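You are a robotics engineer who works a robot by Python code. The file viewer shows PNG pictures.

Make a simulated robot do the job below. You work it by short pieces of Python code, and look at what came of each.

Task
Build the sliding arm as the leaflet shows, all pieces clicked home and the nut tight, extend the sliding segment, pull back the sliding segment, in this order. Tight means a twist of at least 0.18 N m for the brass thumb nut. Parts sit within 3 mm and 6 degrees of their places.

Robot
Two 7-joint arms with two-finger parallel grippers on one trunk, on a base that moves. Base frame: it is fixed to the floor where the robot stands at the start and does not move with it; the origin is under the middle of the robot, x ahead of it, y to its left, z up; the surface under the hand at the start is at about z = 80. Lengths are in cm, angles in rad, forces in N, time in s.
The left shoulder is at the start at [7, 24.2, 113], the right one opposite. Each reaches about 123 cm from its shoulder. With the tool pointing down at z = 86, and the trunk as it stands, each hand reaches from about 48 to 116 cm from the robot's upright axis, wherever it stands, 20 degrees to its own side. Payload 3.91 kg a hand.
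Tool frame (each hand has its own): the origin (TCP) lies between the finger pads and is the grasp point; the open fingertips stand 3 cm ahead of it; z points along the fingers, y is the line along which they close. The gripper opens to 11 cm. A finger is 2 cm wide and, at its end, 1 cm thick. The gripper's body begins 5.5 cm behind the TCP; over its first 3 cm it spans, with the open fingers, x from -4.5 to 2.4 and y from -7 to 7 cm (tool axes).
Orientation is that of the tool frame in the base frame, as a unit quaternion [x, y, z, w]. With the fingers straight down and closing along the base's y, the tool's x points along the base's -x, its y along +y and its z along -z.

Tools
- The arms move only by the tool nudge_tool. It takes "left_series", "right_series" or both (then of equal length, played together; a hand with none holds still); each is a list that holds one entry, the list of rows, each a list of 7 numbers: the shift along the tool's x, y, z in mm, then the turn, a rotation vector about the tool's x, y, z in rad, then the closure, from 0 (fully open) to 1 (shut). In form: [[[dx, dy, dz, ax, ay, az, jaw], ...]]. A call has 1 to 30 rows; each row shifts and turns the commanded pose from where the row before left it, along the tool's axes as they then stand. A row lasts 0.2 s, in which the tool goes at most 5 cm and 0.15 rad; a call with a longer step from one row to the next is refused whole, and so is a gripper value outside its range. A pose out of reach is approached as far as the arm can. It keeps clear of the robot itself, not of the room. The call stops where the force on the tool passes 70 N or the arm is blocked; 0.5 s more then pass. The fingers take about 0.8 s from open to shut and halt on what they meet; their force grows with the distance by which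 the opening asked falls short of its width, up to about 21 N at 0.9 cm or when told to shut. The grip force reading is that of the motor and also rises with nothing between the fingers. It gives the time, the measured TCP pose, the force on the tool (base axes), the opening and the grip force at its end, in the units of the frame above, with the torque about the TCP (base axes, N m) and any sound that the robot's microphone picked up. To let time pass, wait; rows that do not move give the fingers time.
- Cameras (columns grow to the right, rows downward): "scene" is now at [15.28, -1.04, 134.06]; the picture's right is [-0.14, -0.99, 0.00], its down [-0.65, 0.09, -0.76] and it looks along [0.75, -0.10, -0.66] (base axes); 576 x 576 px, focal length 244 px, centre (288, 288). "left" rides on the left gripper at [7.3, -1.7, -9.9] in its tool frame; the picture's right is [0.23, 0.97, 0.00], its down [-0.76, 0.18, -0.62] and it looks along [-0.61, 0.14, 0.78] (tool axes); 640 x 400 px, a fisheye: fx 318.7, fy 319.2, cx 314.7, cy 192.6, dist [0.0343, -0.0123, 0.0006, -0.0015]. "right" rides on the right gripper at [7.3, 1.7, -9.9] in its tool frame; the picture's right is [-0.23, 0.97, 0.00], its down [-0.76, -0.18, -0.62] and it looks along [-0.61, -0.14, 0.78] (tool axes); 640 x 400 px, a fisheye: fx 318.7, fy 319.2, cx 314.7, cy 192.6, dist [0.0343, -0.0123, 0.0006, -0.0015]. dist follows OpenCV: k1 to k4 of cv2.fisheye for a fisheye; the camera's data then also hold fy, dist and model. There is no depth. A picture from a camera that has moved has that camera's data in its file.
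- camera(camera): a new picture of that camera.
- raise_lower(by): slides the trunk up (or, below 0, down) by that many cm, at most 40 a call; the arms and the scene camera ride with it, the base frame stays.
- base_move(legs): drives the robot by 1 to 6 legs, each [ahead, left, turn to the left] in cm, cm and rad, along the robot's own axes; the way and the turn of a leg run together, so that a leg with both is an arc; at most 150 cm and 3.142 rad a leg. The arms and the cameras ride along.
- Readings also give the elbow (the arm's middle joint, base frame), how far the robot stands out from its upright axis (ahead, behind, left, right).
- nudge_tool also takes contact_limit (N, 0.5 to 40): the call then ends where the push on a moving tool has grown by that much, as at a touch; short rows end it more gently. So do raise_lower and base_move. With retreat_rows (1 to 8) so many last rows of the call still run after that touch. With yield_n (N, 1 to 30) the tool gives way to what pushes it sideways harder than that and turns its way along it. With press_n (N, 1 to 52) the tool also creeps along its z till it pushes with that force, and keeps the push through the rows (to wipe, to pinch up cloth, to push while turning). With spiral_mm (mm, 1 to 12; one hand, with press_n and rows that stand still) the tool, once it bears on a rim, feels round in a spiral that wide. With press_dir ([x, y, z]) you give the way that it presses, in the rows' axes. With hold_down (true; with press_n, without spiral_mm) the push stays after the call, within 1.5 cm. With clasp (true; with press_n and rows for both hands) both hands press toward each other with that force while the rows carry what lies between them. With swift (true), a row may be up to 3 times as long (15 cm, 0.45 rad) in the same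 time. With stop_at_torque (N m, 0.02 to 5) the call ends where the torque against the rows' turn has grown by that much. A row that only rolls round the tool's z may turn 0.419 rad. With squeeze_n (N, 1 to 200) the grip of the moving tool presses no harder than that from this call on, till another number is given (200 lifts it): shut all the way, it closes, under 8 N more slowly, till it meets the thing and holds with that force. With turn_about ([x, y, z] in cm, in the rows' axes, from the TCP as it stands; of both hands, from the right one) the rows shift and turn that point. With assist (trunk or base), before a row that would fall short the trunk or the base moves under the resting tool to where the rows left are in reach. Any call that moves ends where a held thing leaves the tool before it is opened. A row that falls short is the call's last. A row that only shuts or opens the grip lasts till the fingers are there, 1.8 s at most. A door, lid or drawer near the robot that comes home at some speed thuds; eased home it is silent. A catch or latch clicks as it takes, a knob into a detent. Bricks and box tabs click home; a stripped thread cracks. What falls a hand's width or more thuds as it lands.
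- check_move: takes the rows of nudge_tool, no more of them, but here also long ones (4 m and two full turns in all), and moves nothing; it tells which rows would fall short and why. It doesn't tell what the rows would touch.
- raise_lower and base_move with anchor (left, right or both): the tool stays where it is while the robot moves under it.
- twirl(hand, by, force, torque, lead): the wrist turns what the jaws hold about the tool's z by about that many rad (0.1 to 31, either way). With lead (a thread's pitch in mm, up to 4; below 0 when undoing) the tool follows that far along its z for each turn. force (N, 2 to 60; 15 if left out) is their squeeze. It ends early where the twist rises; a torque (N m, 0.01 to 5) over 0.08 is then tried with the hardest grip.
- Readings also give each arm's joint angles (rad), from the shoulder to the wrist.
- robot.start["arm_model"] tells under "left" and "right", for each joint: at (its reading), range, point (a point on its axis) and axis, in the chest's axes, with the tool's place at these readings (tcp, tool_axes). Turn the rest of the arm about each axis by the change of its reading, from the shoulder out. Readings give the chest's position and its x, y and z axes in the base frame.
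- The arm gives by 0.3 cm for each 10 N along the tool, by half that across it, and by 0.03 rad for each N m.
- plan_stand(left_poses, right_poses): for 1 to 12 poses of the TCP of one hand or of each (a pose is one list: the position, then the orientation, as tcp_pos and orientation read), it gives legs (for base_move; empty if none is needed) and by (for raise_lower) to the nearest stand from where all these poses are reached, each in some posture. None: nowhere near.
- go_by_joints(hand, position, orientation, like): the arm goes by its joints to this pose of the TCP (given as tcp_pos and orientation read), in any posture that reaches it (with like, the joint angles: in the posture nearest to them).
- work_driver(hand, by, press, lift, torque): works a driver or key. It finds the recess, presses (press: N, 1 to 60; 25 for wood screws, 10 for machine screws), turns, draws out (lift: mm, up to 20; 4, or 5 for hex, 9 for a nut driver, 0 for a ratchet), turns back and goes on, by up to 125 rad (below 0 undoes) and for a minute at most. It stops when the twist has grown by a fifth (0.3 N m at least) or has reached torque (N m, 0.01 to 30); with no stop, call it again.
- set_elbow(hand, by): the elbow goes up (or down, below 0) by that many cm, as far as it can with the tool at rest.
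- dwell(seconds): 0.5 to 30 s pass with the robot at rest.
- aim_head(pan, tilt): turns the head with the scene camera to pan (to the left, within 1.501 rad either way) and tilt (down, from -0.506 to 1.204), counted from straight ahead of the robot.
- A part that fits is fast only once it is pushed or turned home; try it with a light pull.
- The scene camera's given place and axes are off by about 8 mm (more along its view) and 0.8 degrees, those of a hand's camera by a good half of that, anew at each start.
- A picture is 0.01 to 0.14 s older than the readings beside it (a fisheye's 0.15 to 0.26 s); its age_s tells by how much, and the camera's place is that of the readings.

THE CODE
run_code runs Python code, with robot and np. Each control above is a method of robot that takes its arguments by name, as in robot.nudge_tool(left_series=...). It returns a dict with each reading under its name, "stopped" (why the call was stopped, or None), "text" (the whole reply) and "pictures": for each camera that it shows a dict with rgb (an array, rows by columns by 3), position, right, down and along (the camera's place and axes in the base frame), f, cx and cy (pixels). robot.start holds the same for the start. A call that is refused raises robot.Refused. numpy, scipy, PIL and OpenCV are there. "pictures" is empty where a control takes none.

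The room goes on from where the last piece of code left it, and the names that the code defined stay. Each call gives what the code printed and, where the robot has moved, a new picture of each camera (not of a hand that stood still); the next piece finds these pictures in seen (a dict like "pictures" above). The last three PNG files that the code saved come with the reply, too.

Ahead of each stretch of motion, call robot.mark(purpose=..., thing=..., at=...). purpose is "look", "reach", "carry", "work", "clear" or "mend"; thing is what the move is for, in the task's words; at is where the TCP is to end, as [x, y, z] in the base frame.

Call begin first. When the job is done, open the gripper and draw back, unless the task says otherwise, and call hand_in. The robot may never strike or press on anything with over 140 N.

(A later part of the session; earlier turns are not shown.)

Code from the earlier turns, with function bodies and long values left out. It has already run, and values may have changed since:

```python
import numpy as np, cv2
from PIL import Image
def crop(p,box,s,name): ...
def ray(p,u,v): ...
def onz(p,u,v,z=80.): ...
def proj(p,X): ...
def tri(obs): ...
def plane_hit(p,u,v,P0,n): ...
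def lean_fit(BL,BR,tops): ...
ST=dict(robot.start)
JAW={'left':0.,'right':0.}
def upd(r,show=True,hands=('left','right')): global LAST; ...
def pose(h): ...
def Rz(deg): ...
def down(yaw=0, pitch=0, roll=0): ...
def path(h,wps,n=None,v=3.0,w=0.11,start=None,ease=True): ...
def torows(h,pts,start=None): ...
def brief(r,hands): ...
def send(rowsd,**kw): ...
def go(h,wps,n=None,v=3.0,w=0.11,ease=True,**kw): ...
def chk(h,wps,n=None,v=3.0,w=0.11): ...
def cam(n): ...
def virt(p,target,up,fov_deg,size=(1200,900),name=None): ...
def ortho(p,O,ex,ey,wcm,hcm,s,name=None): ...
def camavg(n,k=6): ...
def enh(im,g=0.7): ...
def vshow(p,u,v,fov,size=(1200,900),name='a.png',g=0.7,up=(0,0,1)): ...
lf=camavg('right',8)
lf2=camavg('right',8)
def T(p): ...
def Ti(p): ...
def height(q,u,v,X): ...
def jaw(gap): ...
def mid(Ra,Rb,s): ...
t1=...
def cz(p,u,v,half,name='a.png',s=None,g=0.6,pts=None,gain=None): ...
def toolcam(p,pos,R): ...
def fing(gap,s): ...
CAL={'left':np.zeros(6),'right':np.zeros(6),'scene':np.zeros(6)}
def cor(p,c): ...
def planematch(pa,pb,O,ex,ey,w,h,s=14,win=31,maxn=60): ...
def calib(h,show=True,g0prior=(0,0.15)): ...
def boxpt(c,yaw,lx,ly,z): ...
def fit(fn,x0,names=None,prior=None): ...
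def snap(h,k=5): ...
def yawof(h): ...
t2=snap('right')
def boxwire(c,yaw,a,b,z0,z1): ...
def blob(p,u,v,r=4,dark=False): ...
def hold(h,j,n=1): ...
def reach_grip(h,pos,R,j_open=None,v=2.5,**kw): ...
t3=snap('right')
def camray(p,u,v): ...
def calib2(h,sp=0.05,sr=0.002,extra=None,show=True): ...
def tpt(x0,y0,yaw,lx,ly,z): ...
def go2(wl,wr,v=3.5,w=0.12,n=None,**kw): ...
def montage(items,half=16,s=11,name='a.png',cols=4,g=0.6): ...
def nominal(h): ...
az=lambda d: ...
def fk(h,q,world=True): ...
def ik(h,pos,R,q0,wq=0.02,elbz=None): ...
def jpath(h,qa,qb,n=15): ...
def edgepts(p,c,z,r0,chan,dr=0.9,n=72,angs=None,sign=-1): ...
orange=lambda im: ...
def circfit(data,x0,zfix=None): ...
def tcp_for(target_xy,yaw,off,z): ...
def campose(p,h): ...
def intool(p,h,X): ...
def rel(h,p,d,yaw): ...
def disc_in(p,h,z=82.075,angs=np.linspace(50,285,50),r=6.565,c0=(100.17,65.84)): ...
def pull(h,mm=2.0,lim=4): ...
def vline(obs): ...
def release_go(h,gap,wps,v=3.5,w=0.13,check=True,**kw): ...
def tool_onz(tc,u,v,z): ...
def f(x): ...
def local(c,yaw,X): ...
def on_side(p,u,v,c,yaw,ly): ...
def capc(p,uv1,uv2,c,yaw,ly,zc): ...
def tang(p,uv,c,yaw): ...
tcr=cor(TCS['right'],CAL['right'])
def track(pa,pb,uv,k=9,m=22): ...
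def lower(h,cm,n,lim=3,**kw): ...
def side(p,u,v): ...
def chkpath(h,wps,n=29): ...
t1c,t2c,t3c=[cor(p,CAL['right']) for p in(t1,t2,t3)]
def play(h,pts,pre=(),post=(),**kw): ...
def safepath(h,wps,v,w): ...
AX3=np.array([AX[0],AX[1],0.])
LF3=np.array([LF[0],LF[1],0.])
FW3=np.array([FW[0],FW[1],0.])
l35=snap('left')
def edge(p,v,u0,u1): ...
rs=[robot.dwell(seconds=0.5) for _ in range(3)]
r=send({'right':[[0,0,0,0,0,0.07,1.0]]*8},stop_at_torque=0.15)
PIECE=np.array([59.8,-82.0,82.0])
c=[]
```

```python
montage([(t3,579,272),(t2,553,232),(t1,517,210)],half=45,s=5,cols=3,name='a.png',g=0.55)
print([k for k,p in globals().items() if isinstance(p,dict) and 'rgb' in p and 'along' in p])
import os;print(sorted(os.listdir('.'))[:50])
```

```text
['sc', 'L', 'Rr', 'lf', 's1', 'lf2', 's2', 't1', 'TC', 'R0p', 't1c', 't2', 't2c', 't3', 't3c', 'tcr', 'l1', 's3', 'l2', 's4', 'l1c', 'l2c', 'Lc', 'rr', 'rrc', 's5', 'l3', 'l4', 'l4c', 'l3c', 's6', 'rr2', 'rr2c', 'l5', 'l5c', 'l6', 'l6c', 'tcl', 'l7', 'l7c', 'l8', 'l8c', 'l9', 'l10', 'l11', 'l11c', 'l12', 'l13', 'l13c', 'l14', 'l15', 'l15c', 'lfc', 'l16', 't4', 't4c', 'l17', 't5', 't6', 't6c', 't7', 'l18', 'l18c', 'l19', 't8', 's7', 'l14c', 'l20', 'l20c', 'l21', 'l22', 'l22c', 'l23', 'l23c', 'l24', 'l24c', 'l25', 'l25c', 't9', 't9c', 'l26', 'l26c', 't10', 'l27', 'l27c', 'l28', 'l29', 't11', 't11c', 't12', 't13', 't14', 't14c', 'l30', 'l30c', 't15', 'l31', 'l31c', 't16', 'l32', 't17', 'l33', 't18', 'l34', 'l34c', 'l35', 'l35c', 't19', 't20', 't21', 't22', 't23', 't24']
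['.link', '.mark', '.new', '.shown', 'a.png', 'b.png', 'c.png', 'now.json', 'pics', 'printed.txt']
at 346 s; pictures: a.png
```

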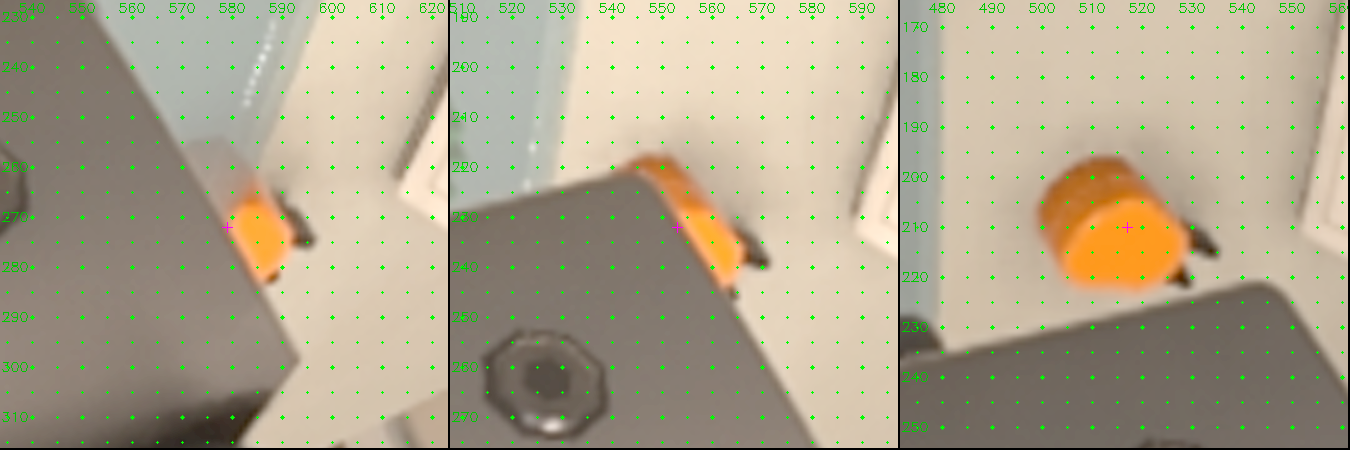

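```python
def ortho(p,c,z,half=6,s=60,yaw=0,g=0.6):
    # top view: picture up = az yaw, picture right = az yaw-90
    n=int(2*half*s);a=(np.arange(n)+0.5)/s-half;A,B=np.meshgrid(a,a)
    e1=Rz(yaw).apply([1,0,0]);e2=Rz(yaw).apply([0,-1,0])
    X=np.array([c[0],c[1],z])+(-B)[...,None]*e1+A[...,None]*e2
    uv=proj(p,X).astype(np.float32)
    im=np.ascontiguousarray(enh(cv2.remap(p['rgb'],uv[...,0],uv[...,1],cv2.INTER_CUBIC),g))
    for i in range(-int(half),int(half)+1):
        k=int((i+half)*s);cv2.putText(im,str(i),(k-6,14),0,0.45,(0,200,0),1);cv2.putText(im,str(-i),(2,k+4),0,0.45,(0,200,0),1)
        for j in range(-int(half),int(half)+1): cv2.circle(im,(k,int((j+half)*s)),2 if i==0 or j==0 else 1,(0,255,0),-1)
    return im
Image.fromarray(np.hstack([ortho(t1c,PIECE,82.6,6,50),ortho(t1c,PIECE,81.3,6,50)])).save('a.png')
Image.fromarray(enh(cv2.resize(t1['rgb'],(1280,800),interpolation=cv2.INTER_CUBIC),0.7)).save('b.png')
Image.fromarray(enh(cv2.resize(lf2['rgb'],(1600,1000),interpolation=cv2.INTER_CUBIC),0.8)).save('c.png')
```

```text
at 346 s; pictures: a.png, b.png, c.png
```

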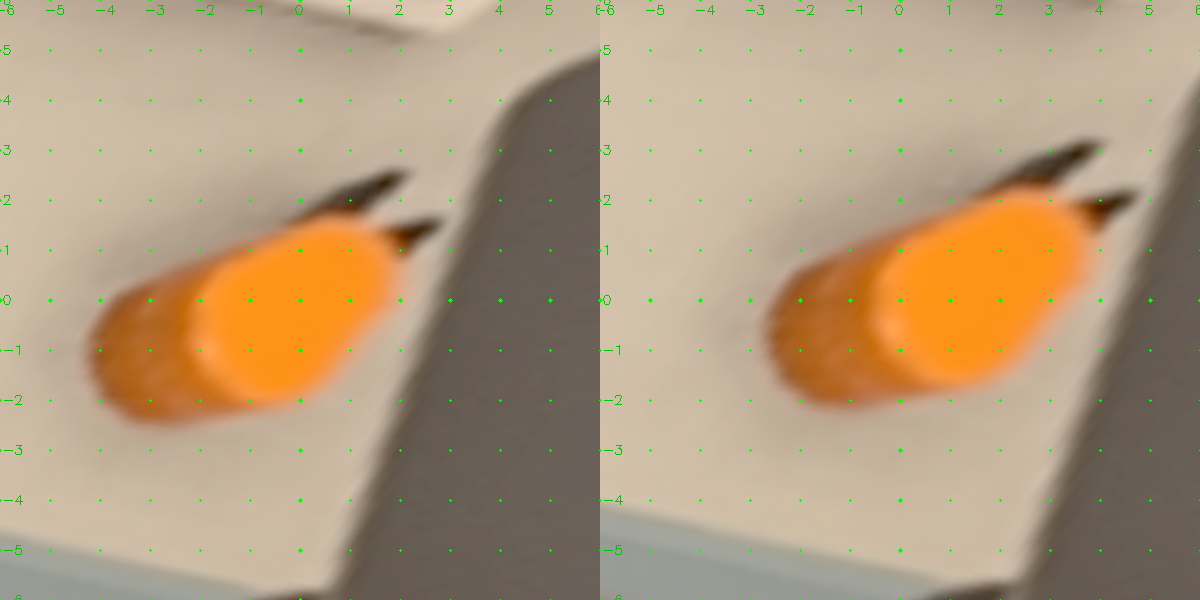

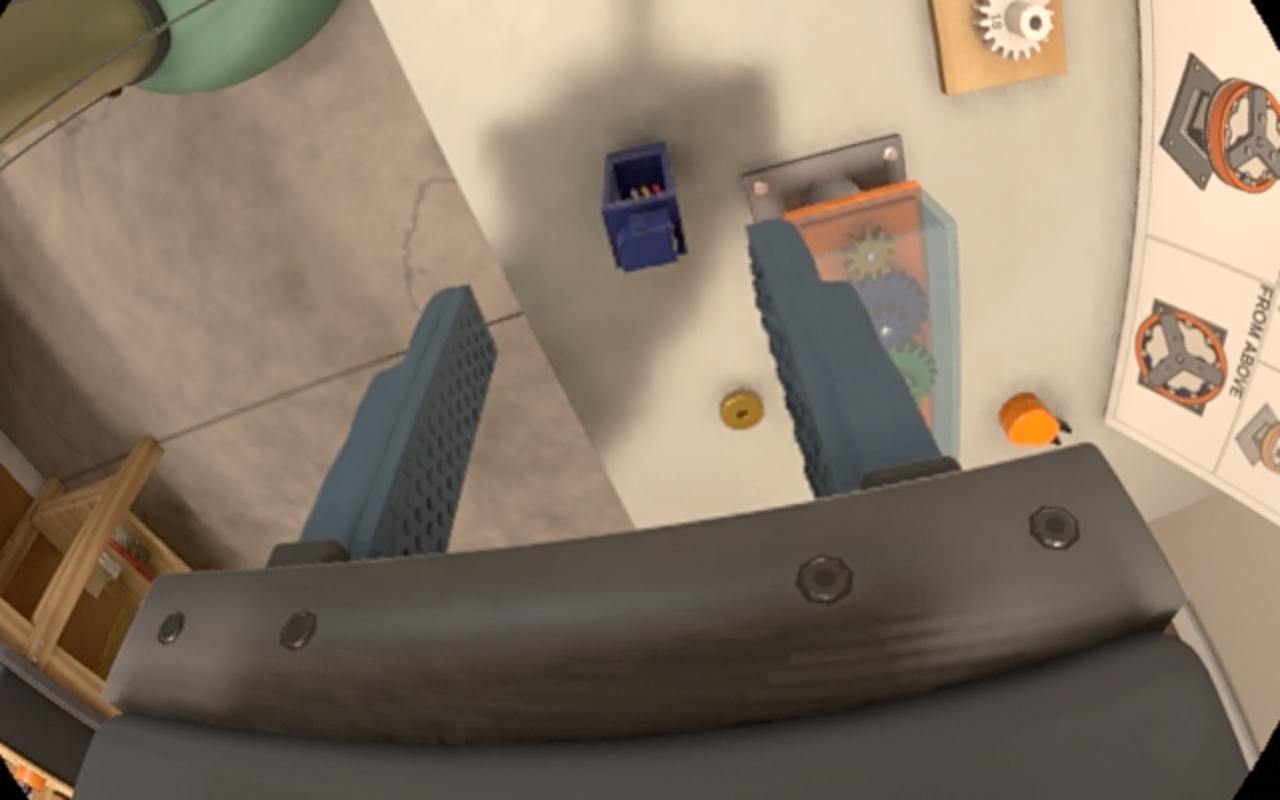

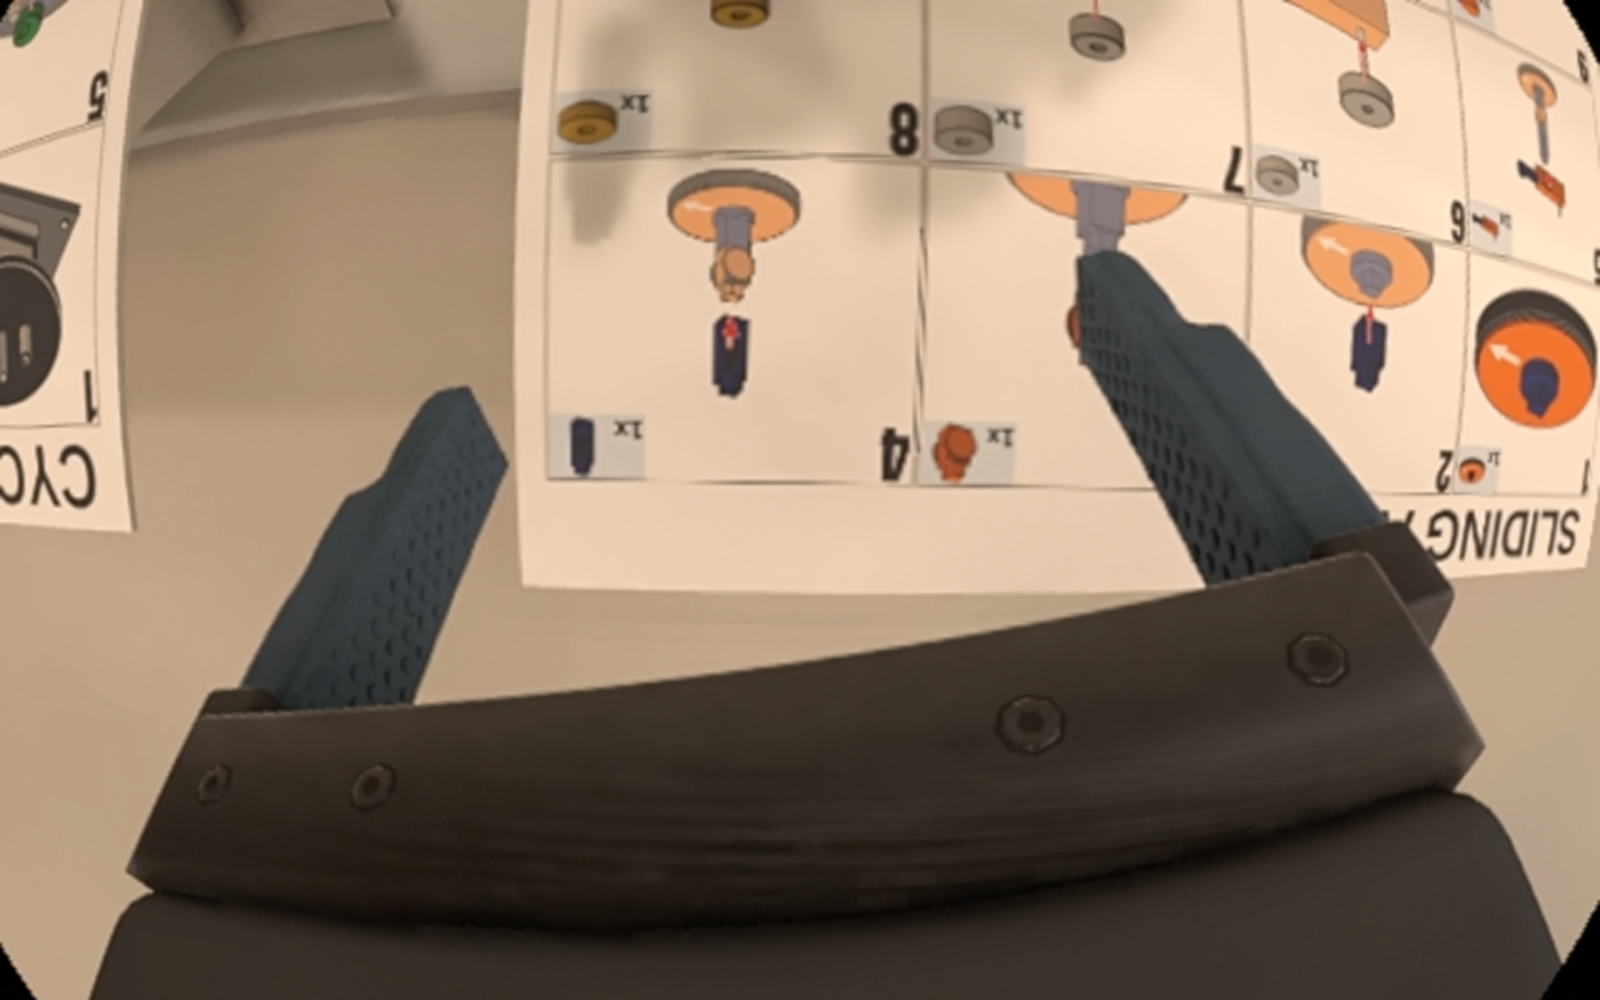

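```python
im=lf['rgb'][::-1,::-1];Image.fromarray(enh(cv2.resize(np.ascontiguousarray(im),(1600,1000),interpolation=cv2.INTER_CUBIC),0.8)).save('a.png')
p0,R0=pose('right');print(p0,yawof('right'),ST['right_joint angles'])
for yend in (-50,-230):
    ys=np.interp([0,.08,.3,.55,.8,1],[0,1],[-220,yend])
    wps=[(p0+[0,0,6],down(ys[1]),None),([96,40,117],down(ys[2]),None),([85,-3,117],down(ys[3]),None),([68,-45,112],down(ys[4]),None),([59.3,-81.5,98],down(yend),None),([59.3,-81.5,83.3],down(yend),None)]
    print(yend);chkpath('right',wps)
```

```text
[101.68  70.77 107.95] (np.float64(139.65), array([-0.29, -0.14])) [1.618, -0.056, -1.635, 1.199, -1.506, 1.52, 2.108]
-50
right hand would fall short: row 27, 28, 29 (row 27: joint 7 at its end (1 is at the shoulder); short by 0.9 cm and 0.0 rad; another posture of the arm reaches the last pose; with assist the robot looks for a place from which the rows are in reach)
-230
every row is in reach
at 346 s; pictures: scene, a.png
```

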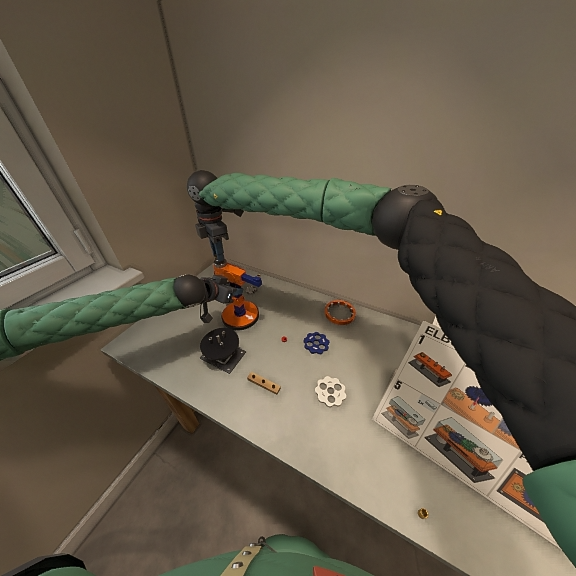

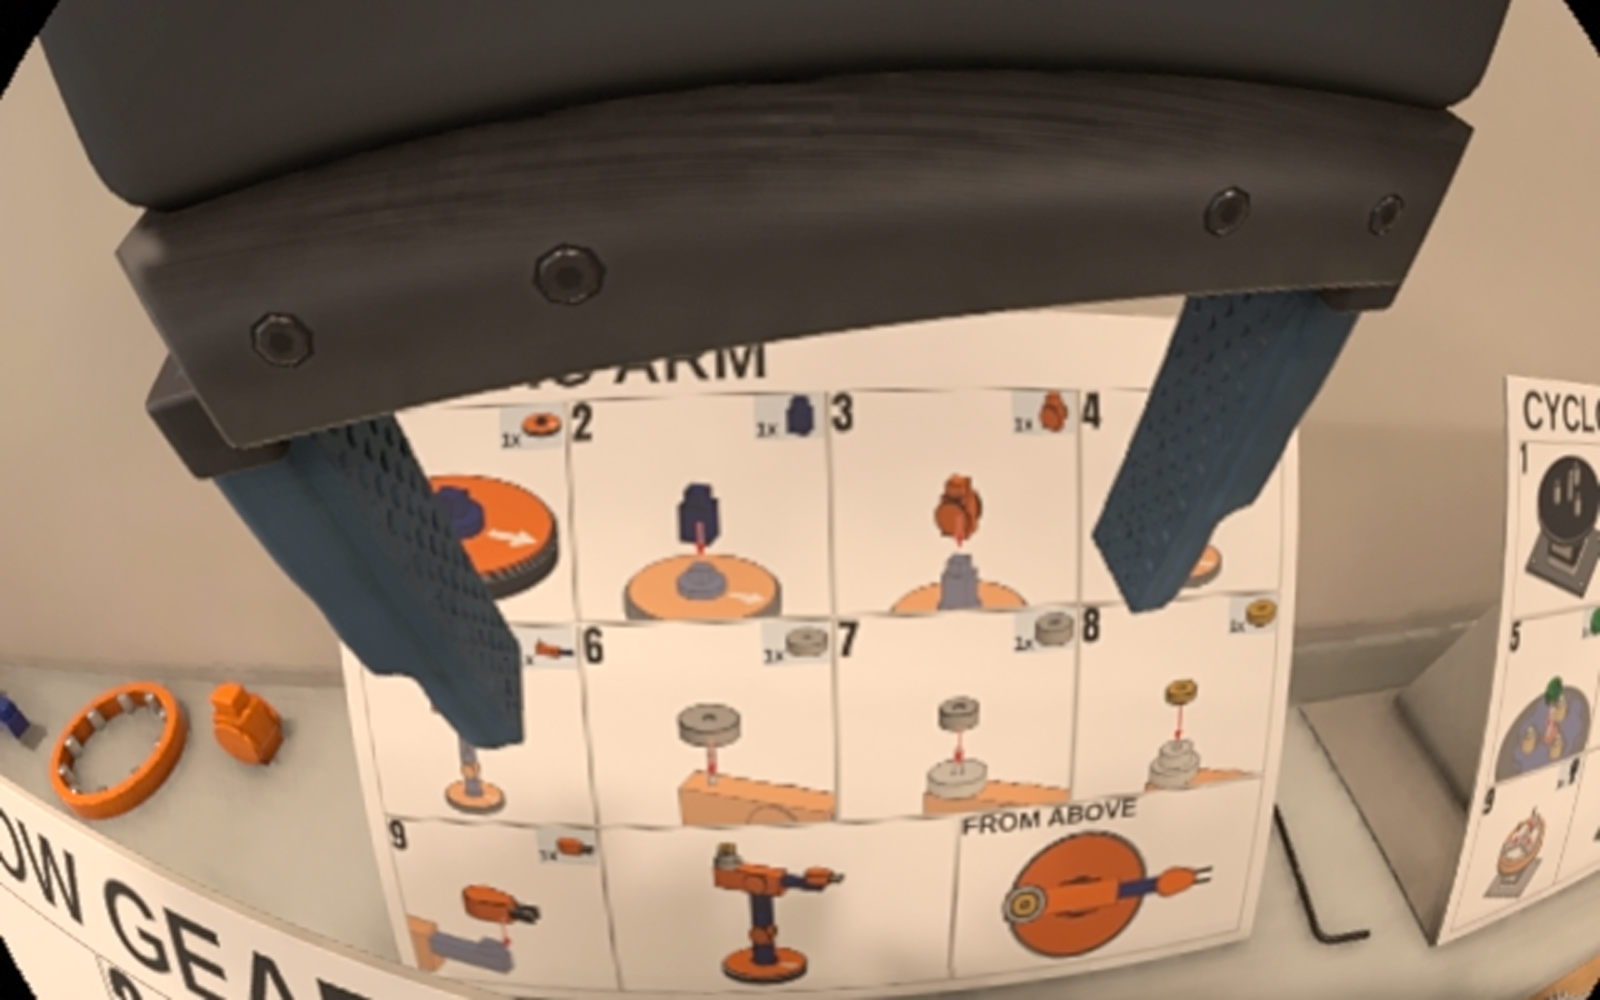

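```python
def way(yend,zend=83.3,tgt=(59.3,-81.5)):
    ys=np.interp([0,.08,.3,.55,.8,1],[0,1],[-220,yend])
    return [(p0+[0,0,6],down(ys[1]),None),([96,40,117],down(ys[2]),None),([85,-3,117],down(ys[3]),None),([68,-45,112],down(ys[4]),None),([tgt[0],tgt[1],98],down(yend),None),([tgt[0],tgt[1],zend],down(yend),None)]
for yend in (-54,-58,-62,-66):
    print(yend);chkpath('right',way(yend))
print(robot.start['arm_model']['right'])
q=dict(lf);q['rgb']=np.ascontiguousarray(lf['rgb'][::-1,::-1])
montage([(q,196,368),(q,470,358),(q,322,360)],half=30,s=9,cols=3,name='a.png',g=0.8)
```

```text
-54
every row is in reach
-58
every row is in reach
-62
every row is in reach
-66
every row is in reach
{'at': [1.60064, 0.76009, -1.23377, 2.09265, -1.3748, 1.86593, -1.7764], 'range': [[-1.15192, 2.96706], [-0.40143, 2.56563], [-2.56563, 2.56563], [0.03491, 2.51327], [-2.86234, 2.86234], [-2.00713, 2.00713], [-3.00197, 3.00197]], 'point': [[6.07, -15.77, 0.1], [6.07, -24.43, 0.08], [17.82, -35.61, 0.51], [47.61, -59.16, 2.84], [54.17, -45.16, 8.3], [60.67, -13.39, 18.34], [60.75, -13.38, 12.84]], 'axis': [[0.0, -1.0, -0.0016], [0.038, 0.0016, -0.9993], [0.7242, -0.689, 0.0264], [-0.2635, -0.2412, 0.934], [0.1914, 0.9359, 0.2957], [-0.9787, 0.2047, -0.0147], [0.0154, 0.002, -0.9999]], 'slides': [False, False, False, False, False, False, False], 'tcp': [60.96, -13.35, -0.66], 'tool_axes': [[-0.9999, 0.0007, -0.0154], [0.0006, 1.0, 0.002], [0.0154, 0.002, -0.9999]]}
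at 346 s; pictures: scene, a.png
```

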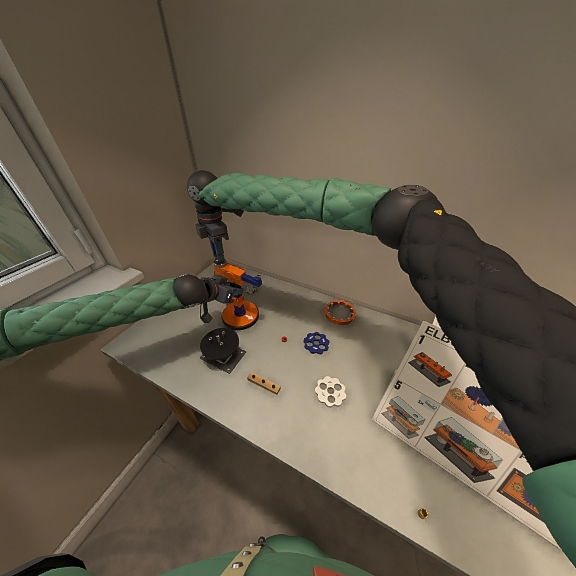

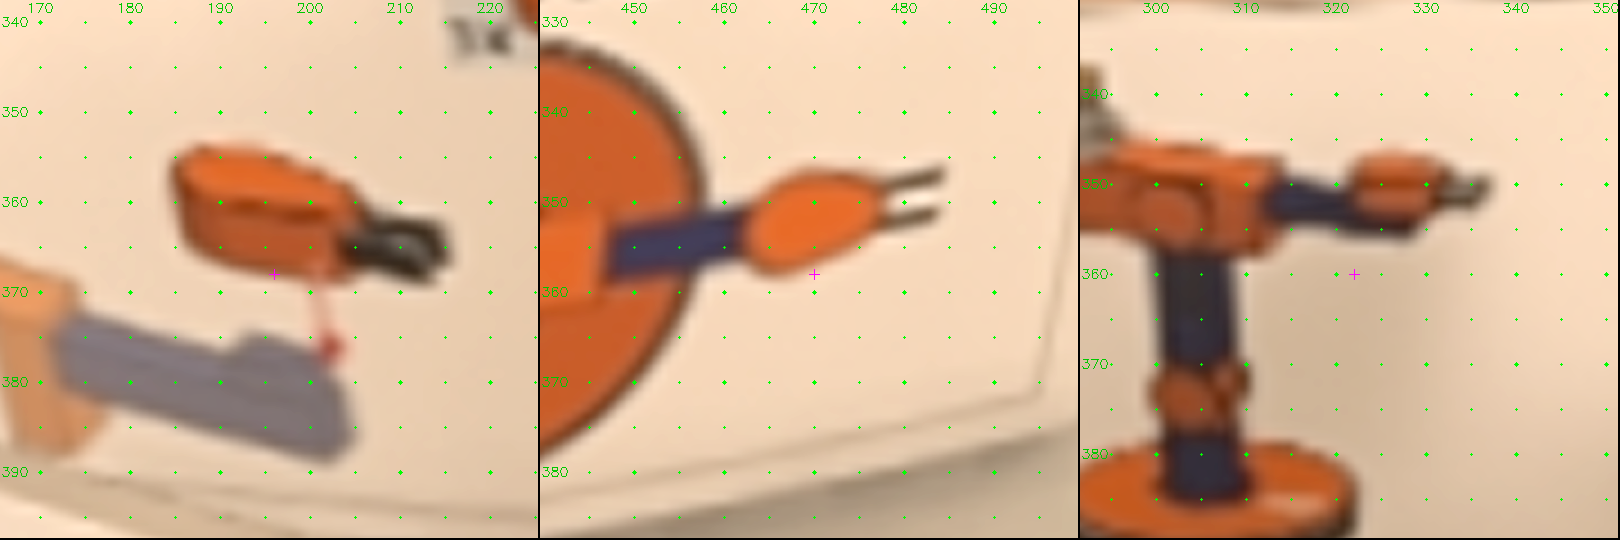

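```python
yend=-57;jo=jaw(5.6)
ys=np.interp([0.0,.25,.52,.78,.97,1],[0,1],[-220.35,yend])
wps=[(p0+[0,0,5],down(ys[0]),jo),([96,40,117],down(ys[1]),jo),([85,-3,117],down(ys[2]),jo),([69,-47,112],down(ys[3]),jo),([60.0,-78.5,99],down(ys[4]),jo),([59.3,-81.3,92],down(yend),jo)]
chkpath('right',wps+[([59.3,-81.3,83.3],down(yend),jo)])
JAW['right']=jaw(4.0)
pts=safepath('right',wps,4.0,0.12);print(len(pts))
JAW['right']=1.0
P=np.array([q[0] for q in pts]);print(np.round(P[::4],1))
```

```text
every row is in reach
52
[[101.7  70.8 109.4]
 [100.9  66.5 115. ]
 [ 98.1  50.5 116.7]
 [ 95.   35.5 117. ]
 [ 91.9  22.2 117. ]
 [ 88.5   9.  117. ]
 [ 84.7  -4.  117. ]
 [ 80.2 -16.9 116.4]
 [ 75.3 -29.7 114.9]
 [ 70.6 -42.3 112.9]
 [ 66.5 -55.3 110.2]
 [ 62.6 -68.9 105.6]
 [ 59.9 -78.7  98.7]]
at 346 s; pictures: scene
```

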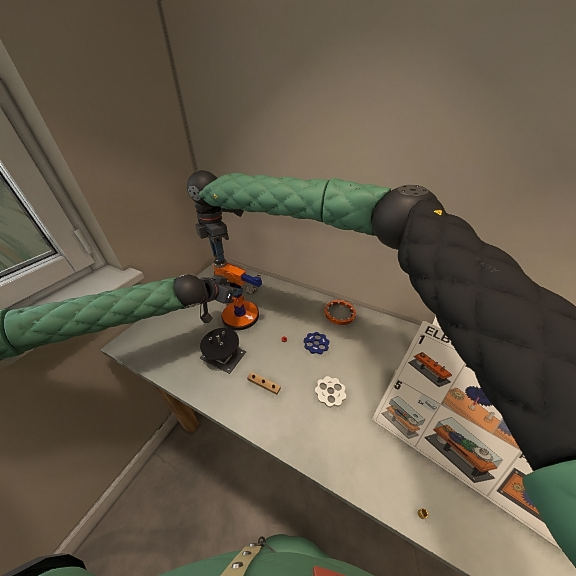

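```python
robot.mark(purpose='clear',thing='brass thumb nut',at=[101.7,70.8,113])
jl=jaw(5.6)
rows=hold('right',jaw(4.0),1)+torows('right',pts[:26])
robot.mark(purpose='reach',thing='little gripper piece',at=[59.3,-81.3,92])
r=send({'right':rows,'left':hold('left',jl,len(rows))});print(ST['right_joint angles'],ST['right_elbow'],ST['chest position'])
if not r['stopped'] and 'out of reach' not in r['text']:
    r=play('right',pts[26:],post=hold('right',jo,2));brief(r,['left'])
    t25=snap('right');t25c=cor(t25,CAL['right'])
    Image.fromarray(enh(cv2.resize(t25['rgb'],(1280,800),interpolation=cv2.INTER_CUBIC),0.7)).save('a.png')
    Image.fromarray(ortho(t25c,PIECE,82.3,5,80,yaw=-50)).save('b.png')
```

```text
t=353.1 stopped=None
 right: pos [83.9, -7.09, 116.8] q [0.911, 0.412, 0.001, -0.002] F [-1.2, -0.5, 0.6] T [0.03, 0.0, -0.01] gap 5.55 gf 0.0
 left: pos [98.32, 66.12, 95.08] q [0.132, 0.877, -0.068, 0.456] F [-0.1, 0.0, -0.4] T [0.03, 0.01, 0.0] gap 5.55 gf 0.0
  | left joints allow a turn about the tool's z of: [4.887, -3.491]
  | right joints allow a turn about the tool's z of: [2.793, -2.967]
[1.62, 1.506, -1.426, 2.302, -1.442, 1.703, 0.106] [51.33, -45.39, 128.4] [26.75, 29.72, 127.81]
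t=359.3 stopped=None
 right: pos [59.31, -81.56, 92.43] q [0.478, 0.878, 0.0, 0.001] F [-0.7, 0.1, 0.3] T [-0.02, -0.01, -0.02] gap 5.55 gf 0.1
  | right joints allow a turn about the tool's z of: [5.76, 0.0]
[1.782, 2.011, -1.951, 1.114, -1.566, 1.356, -2.876] [25.0, -46.3, 122.2] [26.47, 29.37, 127.65]
t=359.3 stopped=None
 left: pos [98.31, 66.09, 95.1] q [0.132, 0.877, -0.068, 0.456] F [0.1, 0.4, -0.6] T [0.0, 0.02, 0.0] gap 5.55 gf 0.0
  | right joints allow a turn about the tool's z of: [5.76, 0.0]
at 359 s; pictures: scene, right, left, a.png, b.png
```

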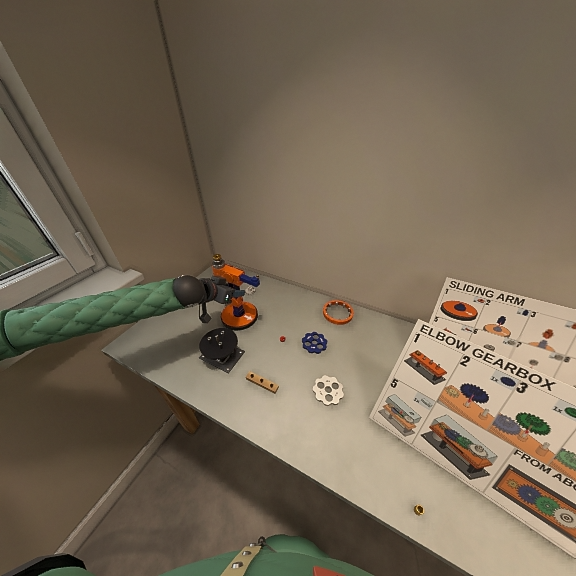

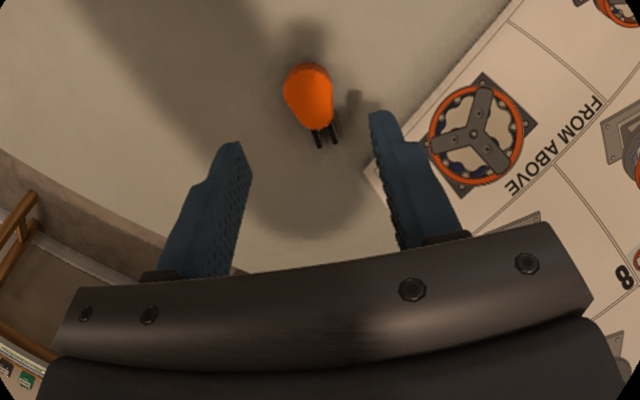

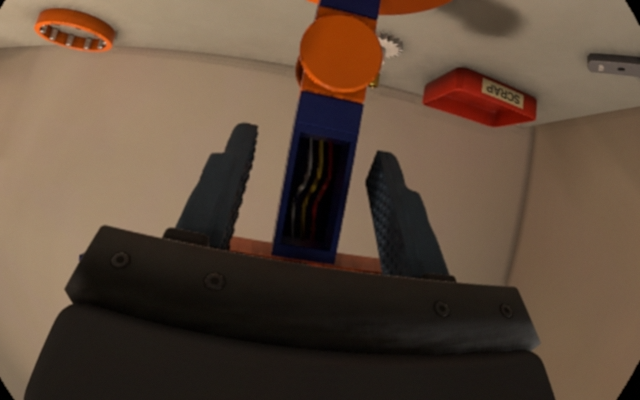

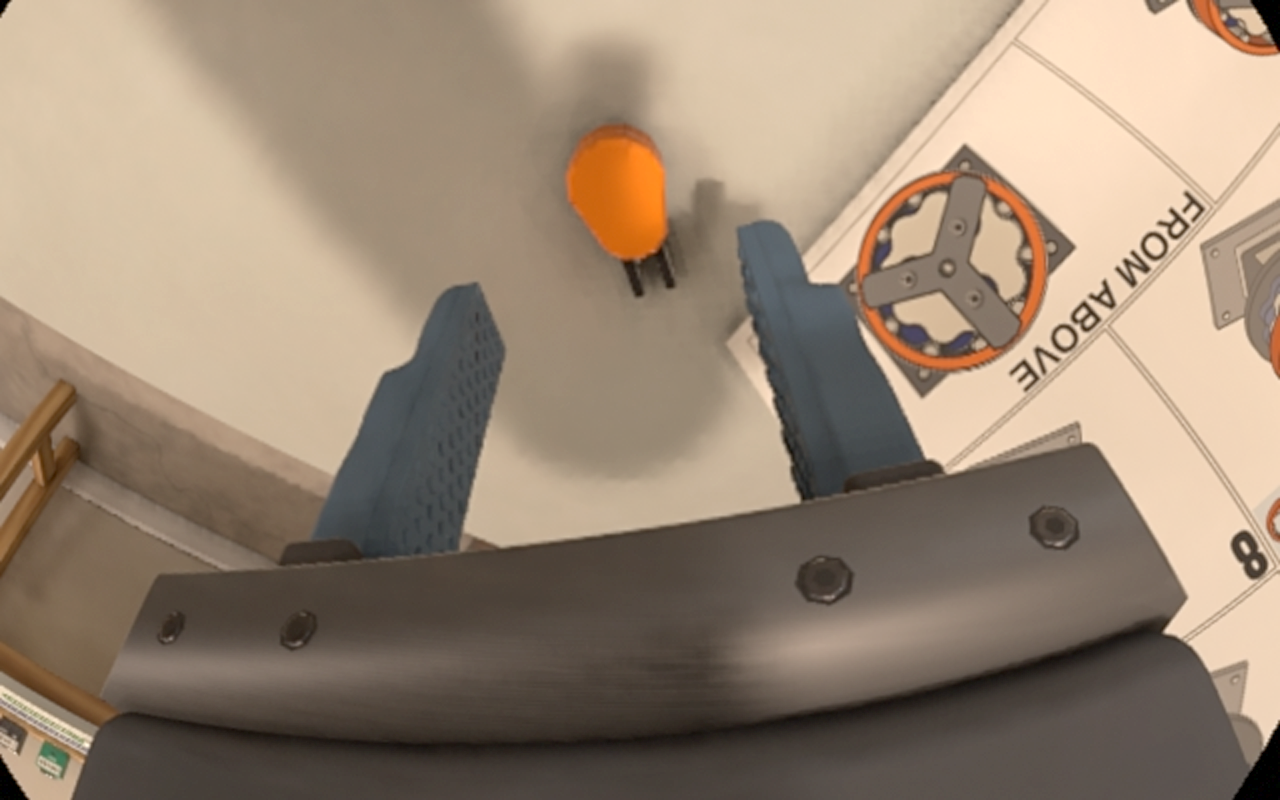

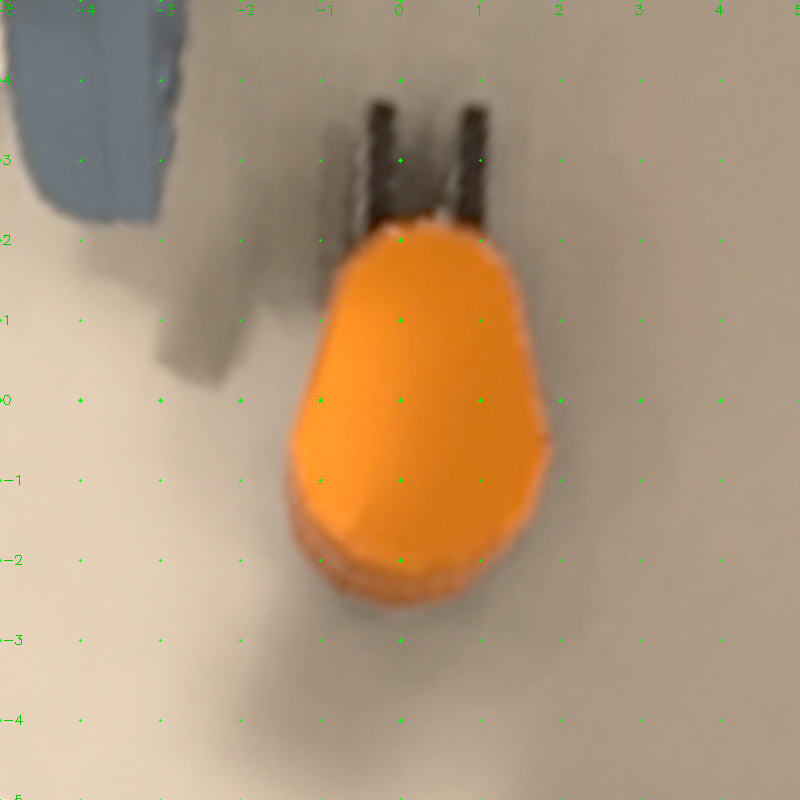

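```python
cz(t25,310,103,(48,52),'a.png',g=0.8)
print(campose(t25,'right')[0],pose('right')[0],t25c['position'])
```

```text
[ 59.28 -81.49  92.48] [ 59.31 -81.56  92.43] [ 57.03 -74.54 101.89]
at 359 s; pictures: a.png
```

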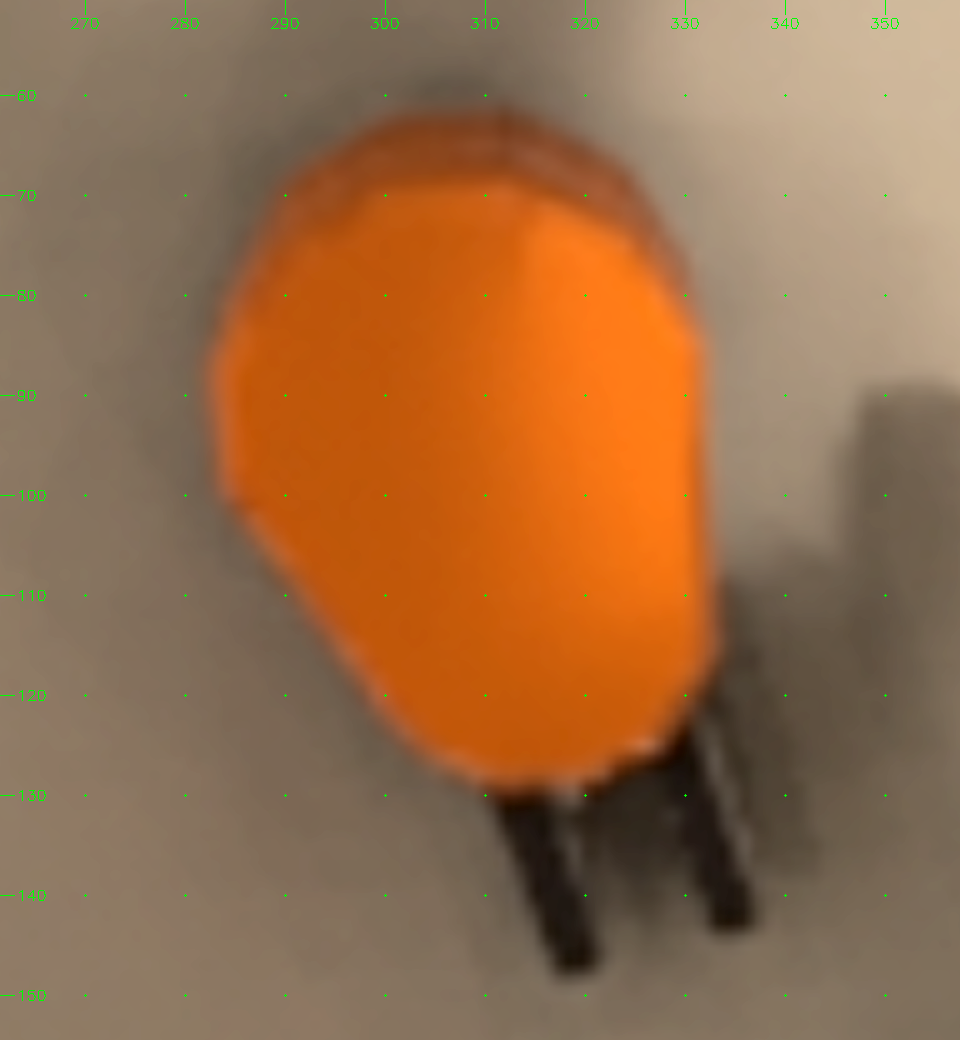

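```python
from scipy.optimize import least_squares
top={0:(301,68.6),-1:(312.5,68.3),1:(291,75),-2:(324,73.5),2:(283,87.5),-3:(331.7,84.5),3:(283.6,100)}
bot={0:(301.5,62),-1:(313,61.5),1:(290.5,68.5),-2:(323.5,67)}
# which corner is the rear-most: widest corners are (283.6,100) and (331.7,84.5)
for z in (82.1,82.3,82.6):
    A=onz(t25c,283.6,100,z);B=onz(t25c,331.7,84.5,z);print(z,(A+B)/2,np.linalg.norm(A-B),np.degrees(np.arctan2(*(B-A)[1::-1]))-90)
    f1=onz(t25c,319,147.8,z-0.6);f2=onz(t25c,334.7,143.5,z-0.6);g1=onz(t25c,313.5,130.5,z-0.6)
    print('   fingers',np.degrees(np.arctan2(*(f2-f1)[1::-1]))-90,np.degrees(np.arctan2(*(f1-g1)[1::-1])))
    s1=onz(t25c,302.5,124.5,z);s2=onz(t25c,333.5,115.5,z)
    print('   sides',np.degrees(np.arctan2(*(s1-A)[1::-1])),np.degrees(np.arctan2(*(s2-B)[1::-1])),'rear',np.degrees(np.arctan2(*(A-onz(t25c,282.3,87.5,z))[1::-1])))
    print('   rear edge top/bottom',onz(t25c,306.7,68.4,z),onz(t25c,307.2,61.6,80.05))
X,e=tri([(t25c,319,147.3),(t1c,529,221)]);print(X,e)
X,e=tri([(t25c,334.7,143),(t1c,534.5,215)]);print(X,e)
```

```text
82.1 [ 59.25 -81.81  82.1 ] 3.3314740405224 -51.252470550977065
   fingers -52.250308647538894 -54.46133578144488
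   sides -36.64854653961383 -65.46710586487151 rear -67.21760444416753
   rear edge top/bottom [ 58.67 -80.28  82.1 ] [ 58.71 -80.4   80.05]
82.3 [ 59.23 -81.73  82.3 ] 3.297799582991356 -51.25247055097717
   fingers -52.250308647538624 -54.461335781444966
   sides -36.64854653961394 -65.46710586487146 rear -67.21760444416758
   rear edge top/bottom [ 58.66 -80.23  82.3 ] [ 58.71 -80.4   80.05]
82.6 [ 59.19 -81.62  82.6 ] 3.247287896694794 -51.252470550977065
   fingers -52.250308647537935 -54.46133578144524
   sides -36.64854653961391 -65.46710586487151 rear -67.21760444416758
   rear edge top/bottom [ 58.63 -80.14  82.6 ] [ 58.71 -80.4   80.05]
[ 61.55 -85.63  81.86] [array([0.8, 0.1]), array([-0.4,  0.2])]
[ 62.51 -84.9   81.86] [array([1.1, 0.2]), array([-0.5,  0.2])]
at 359 s; pictures: none, as the robot has not moved
```

```python
C=np.array([59.23,-81.73]);off=pose('right')[0]-campose(t25,'right')[0]
tg=np.array([C[0],C[1],83.5])
robot.mark(purpose='reach',thing='little gripper piece',at=[float(x) for x in tg])
chk('right',[(tg,down(-66.2),jaw(4.6))],v=2.0)
rows=torows('right',path('right',[(tg,down(-66.2),jaw(4.6))],v=1.8))
rows+=hold('right',rows[-1][6],1)+hold('right',1.0,1)+hold('right',1.0,1)
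r=send({'right':rows})
t26=snap('right');t26c=cor(t26,CAL['right']);print(campose(t26,'right')[0],yawof('right'),ST['right_joint angles'])
cz(t26,305,175,(75,80),'a.png',g=0.7)
```

```text
7 every row is in reach
t=361.9 stopped=None
 right: pos [59.11, -81.97, 83.22] q [0.543, 0.839, 0.0, 0.001] F [0.7, 0.0, 0.0] T [-0.01, -0.02, -0.02] gap 3.13 gf 21.1
  | right joints allow a turn about the tool's z of: [5.76, -0.175]
[ 59.02 -81.97  83.32] (np.float64(-65.82), array([ 0.1 , -0.06])) [1.887, 1.967, -2.21, 1.018, -1.489, 1.206, -2.768]
at 362 s; pictures: scene, right, a.png
```

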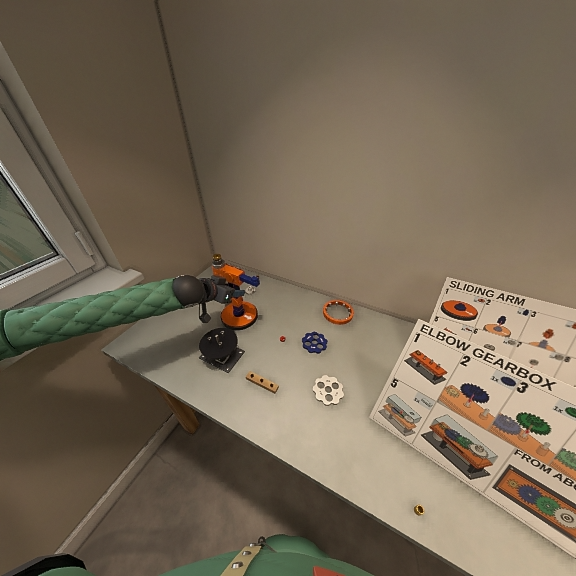

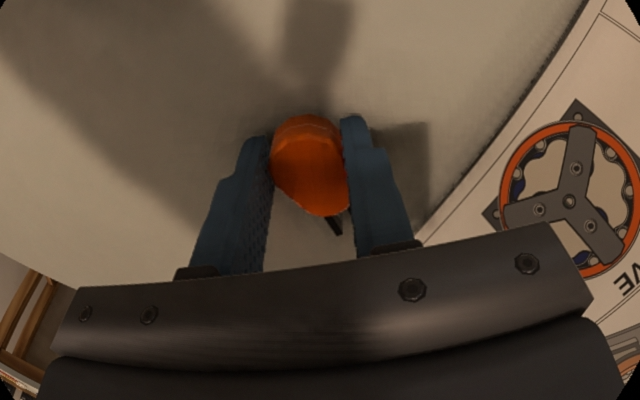

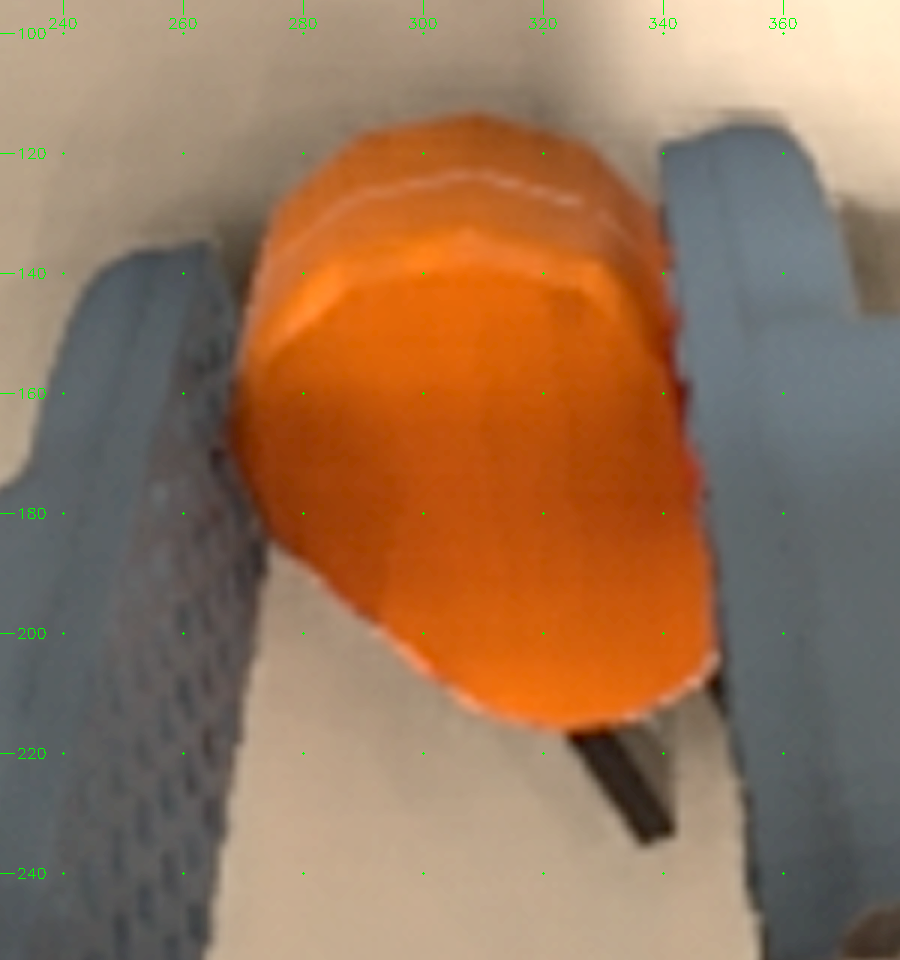

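```python
zb=campose(t26,'right')[0][2]-80.05
B=[(274.7,130),(289.3,117),(308.5,113.3),(328,119)]
def fitpoly(obs,zb):
    # corners k of a 12-gon: k=0 rear-most; unknown centre, radius, angle, height
    def res(x):
        out=[]
        for k,lev,(u,v) in obs:
            a=x[3]+np.radians(30)*k
            out+=list(proj(tcr,[x[0]+x[2]*np.cos(a),x[1]+x[2]*np.sin(a),zb-lev*x[4]])-[u,v])
        return out
    s=least_squares(res,[0,0,1.65,-0.26,2.0]);return s.x,np.round(s.fun,1)
obs=[(-1,0,B[0]),(0,0,B[1]),(1,0,B[2]),(2,0,B[3]),(-1,1,(270.8,151)),(0,1,(286,137.5)),(1,1,(307.8,132.8)),(2,1,(329.5,138)),(-2,1,(267.5,168)),(-3,1,(274,184.5))]
x,f=fitpoly(obs,zb);print(zb,x,np.degrees(x[3]),f)
# finger direction and front side face
for z in (zb-1.8,):
    a=tool_onz(tcr,323.7,217,z);b=tool_onz(tcr,337,235,z);print(a,b,np.degrees(np.arctan2(*(a-b)[1::-1])))
a=tool_onz(tcr,274,184.5,zb-2.1);b=tool_onz(tcr,304,208.5,zb-2.1);print(a,b,np.degrees(np.arctan2(*(a-b)[1::-1])))
```

```text
3.2704754029234806 [-0.23 -0.05  1.69 -0.28  1.77] -15.853274786771127 [ 0.9  0.2 -0.2  0.7  0.  -0.1 -0.1 -0.7  0.3 -0.1  0.1 -0.   0.1 -0.2  0.1  0.1 -0.5  0.2 -0.5 -0.1]
[-3.05  0.04  1.47] [-4.4   0.43  1.47] -16.016786300293116
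[-0.47 -1.55  1.17] [-2.06 -0.66  1.17] -29.4316759243816
at 362 s; pictures: none, as the robot has not moved
```

```python
PC=np.array([-0.23,-0.05]);ZB=3.27;YAWP=-122.6
PEG=AX3+9.7*FW3
p0=pose('right')[0]
st=tcp_for(PEG[:2],YAWP,PC+[2.0,0],108.5);print(PEG,st)
ys=np.interp([0,0.08,.3,.6,.9,1],[0,1],[-65.8,YAWP])
wps=[(p0+[0,0,7],down(ys[0]),1.0),([61,-76.5,101],down(ys[1]),1.0),([69,-47,113],down(ys[2]),1.0),([85,-3,117],down(ys[3]),1.0),([94,40,114.5],down(ys[4]),1.0),(st,down(YAWP),1.0)]
chkpath('right',wps)
pts=safepath('right',wps,4.0,0.12);print(len(pts));print(np.round(np.array([q[0] for q in pts])[::4],1))
```

```text
[97.2  56.45  0.  ] [ 96.29  54.93 108.5 ]
every row is in reach
42
[[ 59.1 -82.   84.7]
 [ 60.4 -78.3  99. ]
 [ 63.7 -66.6 107.3]
 [ 67.9 -50.9 112.3]
 [ 72.8 -36.2 114.6]
 [ 78.7 -21.4 116.2]
 [ 84.   -6.4 117. ]
 [ 87.9   9.  116.8]
 [ 91.2  24.7 116. ]
 [ 94.   40.  114.5]
 [ 96.1  53.7 109.1]]
at 362 s; pictures: scene
```

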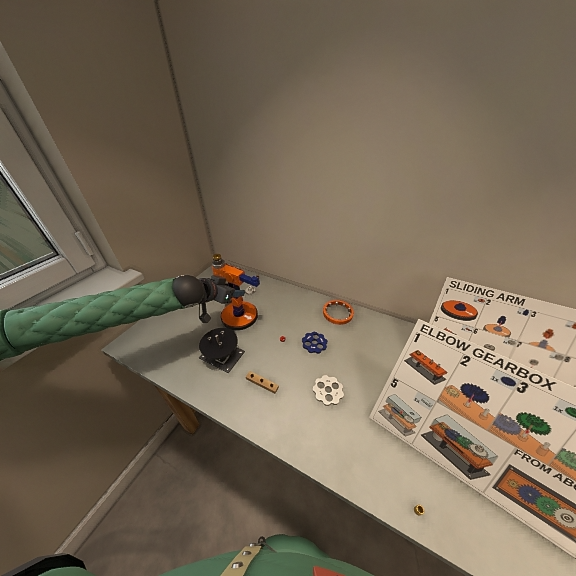

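```python
robot.mark(purpose='carry',thing='little gripper piece',at=[float(x) for x in st])
pts=safepath('right',wps,3.8,0.12)
r=play('right',pts,post=hold('right',1.0,2));brief(r,['left'])
t27=snap('right');t27c=cor(t27,CAL['right']);l36=snap('left');l36c=cor(l36,CAL['left'])
Image.fromarray(enh(cv2.resize(t27['rgb'],(1280,800),interpolation=cv2.INTER_CUBIC),0.6)).save('a.png')
def colcenter(p):
    pc=cor(p,CAL['left']);out=[]
    for v in (110,118):
        ul=edge(p,v,282,304);ur=edge(p,v,349,368)
        A=intool(p,'left',plane_hit(pc,ul,v,AX3-1.15*LF3,LF3));B=intool(p,'left',plane_hit(pc,ur,v,AX3-1.15*LF3,LF3))
        out.append((round(ul,1),round(ur,1),round((A[1]+B[1])/2,3),round(B[1]-A[1],2)))
    return out
print(colcenter(l36),colcenter(l35))
```

```text
t=366.9 stopped=None
 right: pos [79.06, -21.49, 116.27] q [0.724, 0.69, -0.003, 0.0] F [0.2, -0.1, -0.1] T [0.01, -0.02, -0.02] gap 3.13 gf 20.7
  | right joints allow a turn about the tool's z of: [3.84, -2.094]
[1.656, 1.785, -1.463, 2.264, -1.464, 1.731, -0.885] [36.87, -47.7, 127.41] [26.54, 29.61, 127.39]
t=372.5 stopped=None
 right: pos [96.4, 55.15, 108.61] q [0.878, 0.479, 0.002, 0.0] F [0.9, 0.9, 0.0] T [-0.03, -0.01, 0.0] gap 3.13 gf 20.9
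  | right joints allow a turn about the tool's z of: [2.443, -3.491]
[1.593, 0.258, -1.585, 1.66, -1.564, 1.552, 0.555] [90.43, 4.7, 128.54] [27.05, 30.23, 127.57]
t=372.5 stopped=None
 left: pos [98.27, 66.29, 95.0] q [0.131, 0.878, -0.068, 0.456] F [-0.5, -0.3, -0.3] T [-0.04, -0.04, 0.01] gap 5.55 gf 0.0
  | right joints allow a turn about the tool's z of: [2.443, -3.491]
[(np.float64(291.0), np.float64(356.4), np.float64(-0.123), np.float64(2.79)), (np.float64(289.2), np.float64(354.9), np.float64(-0.127), np.float64(2.79))] [(np.float64(291.6), np.float64(358.2), np.float64(-0.089), np.float64(2.8)), (np.float64(290.1), np.float64(356.7), np.float64(-0.088), np.float64(2.8))]
at 373 s; pictures: scene, right, a.png
```

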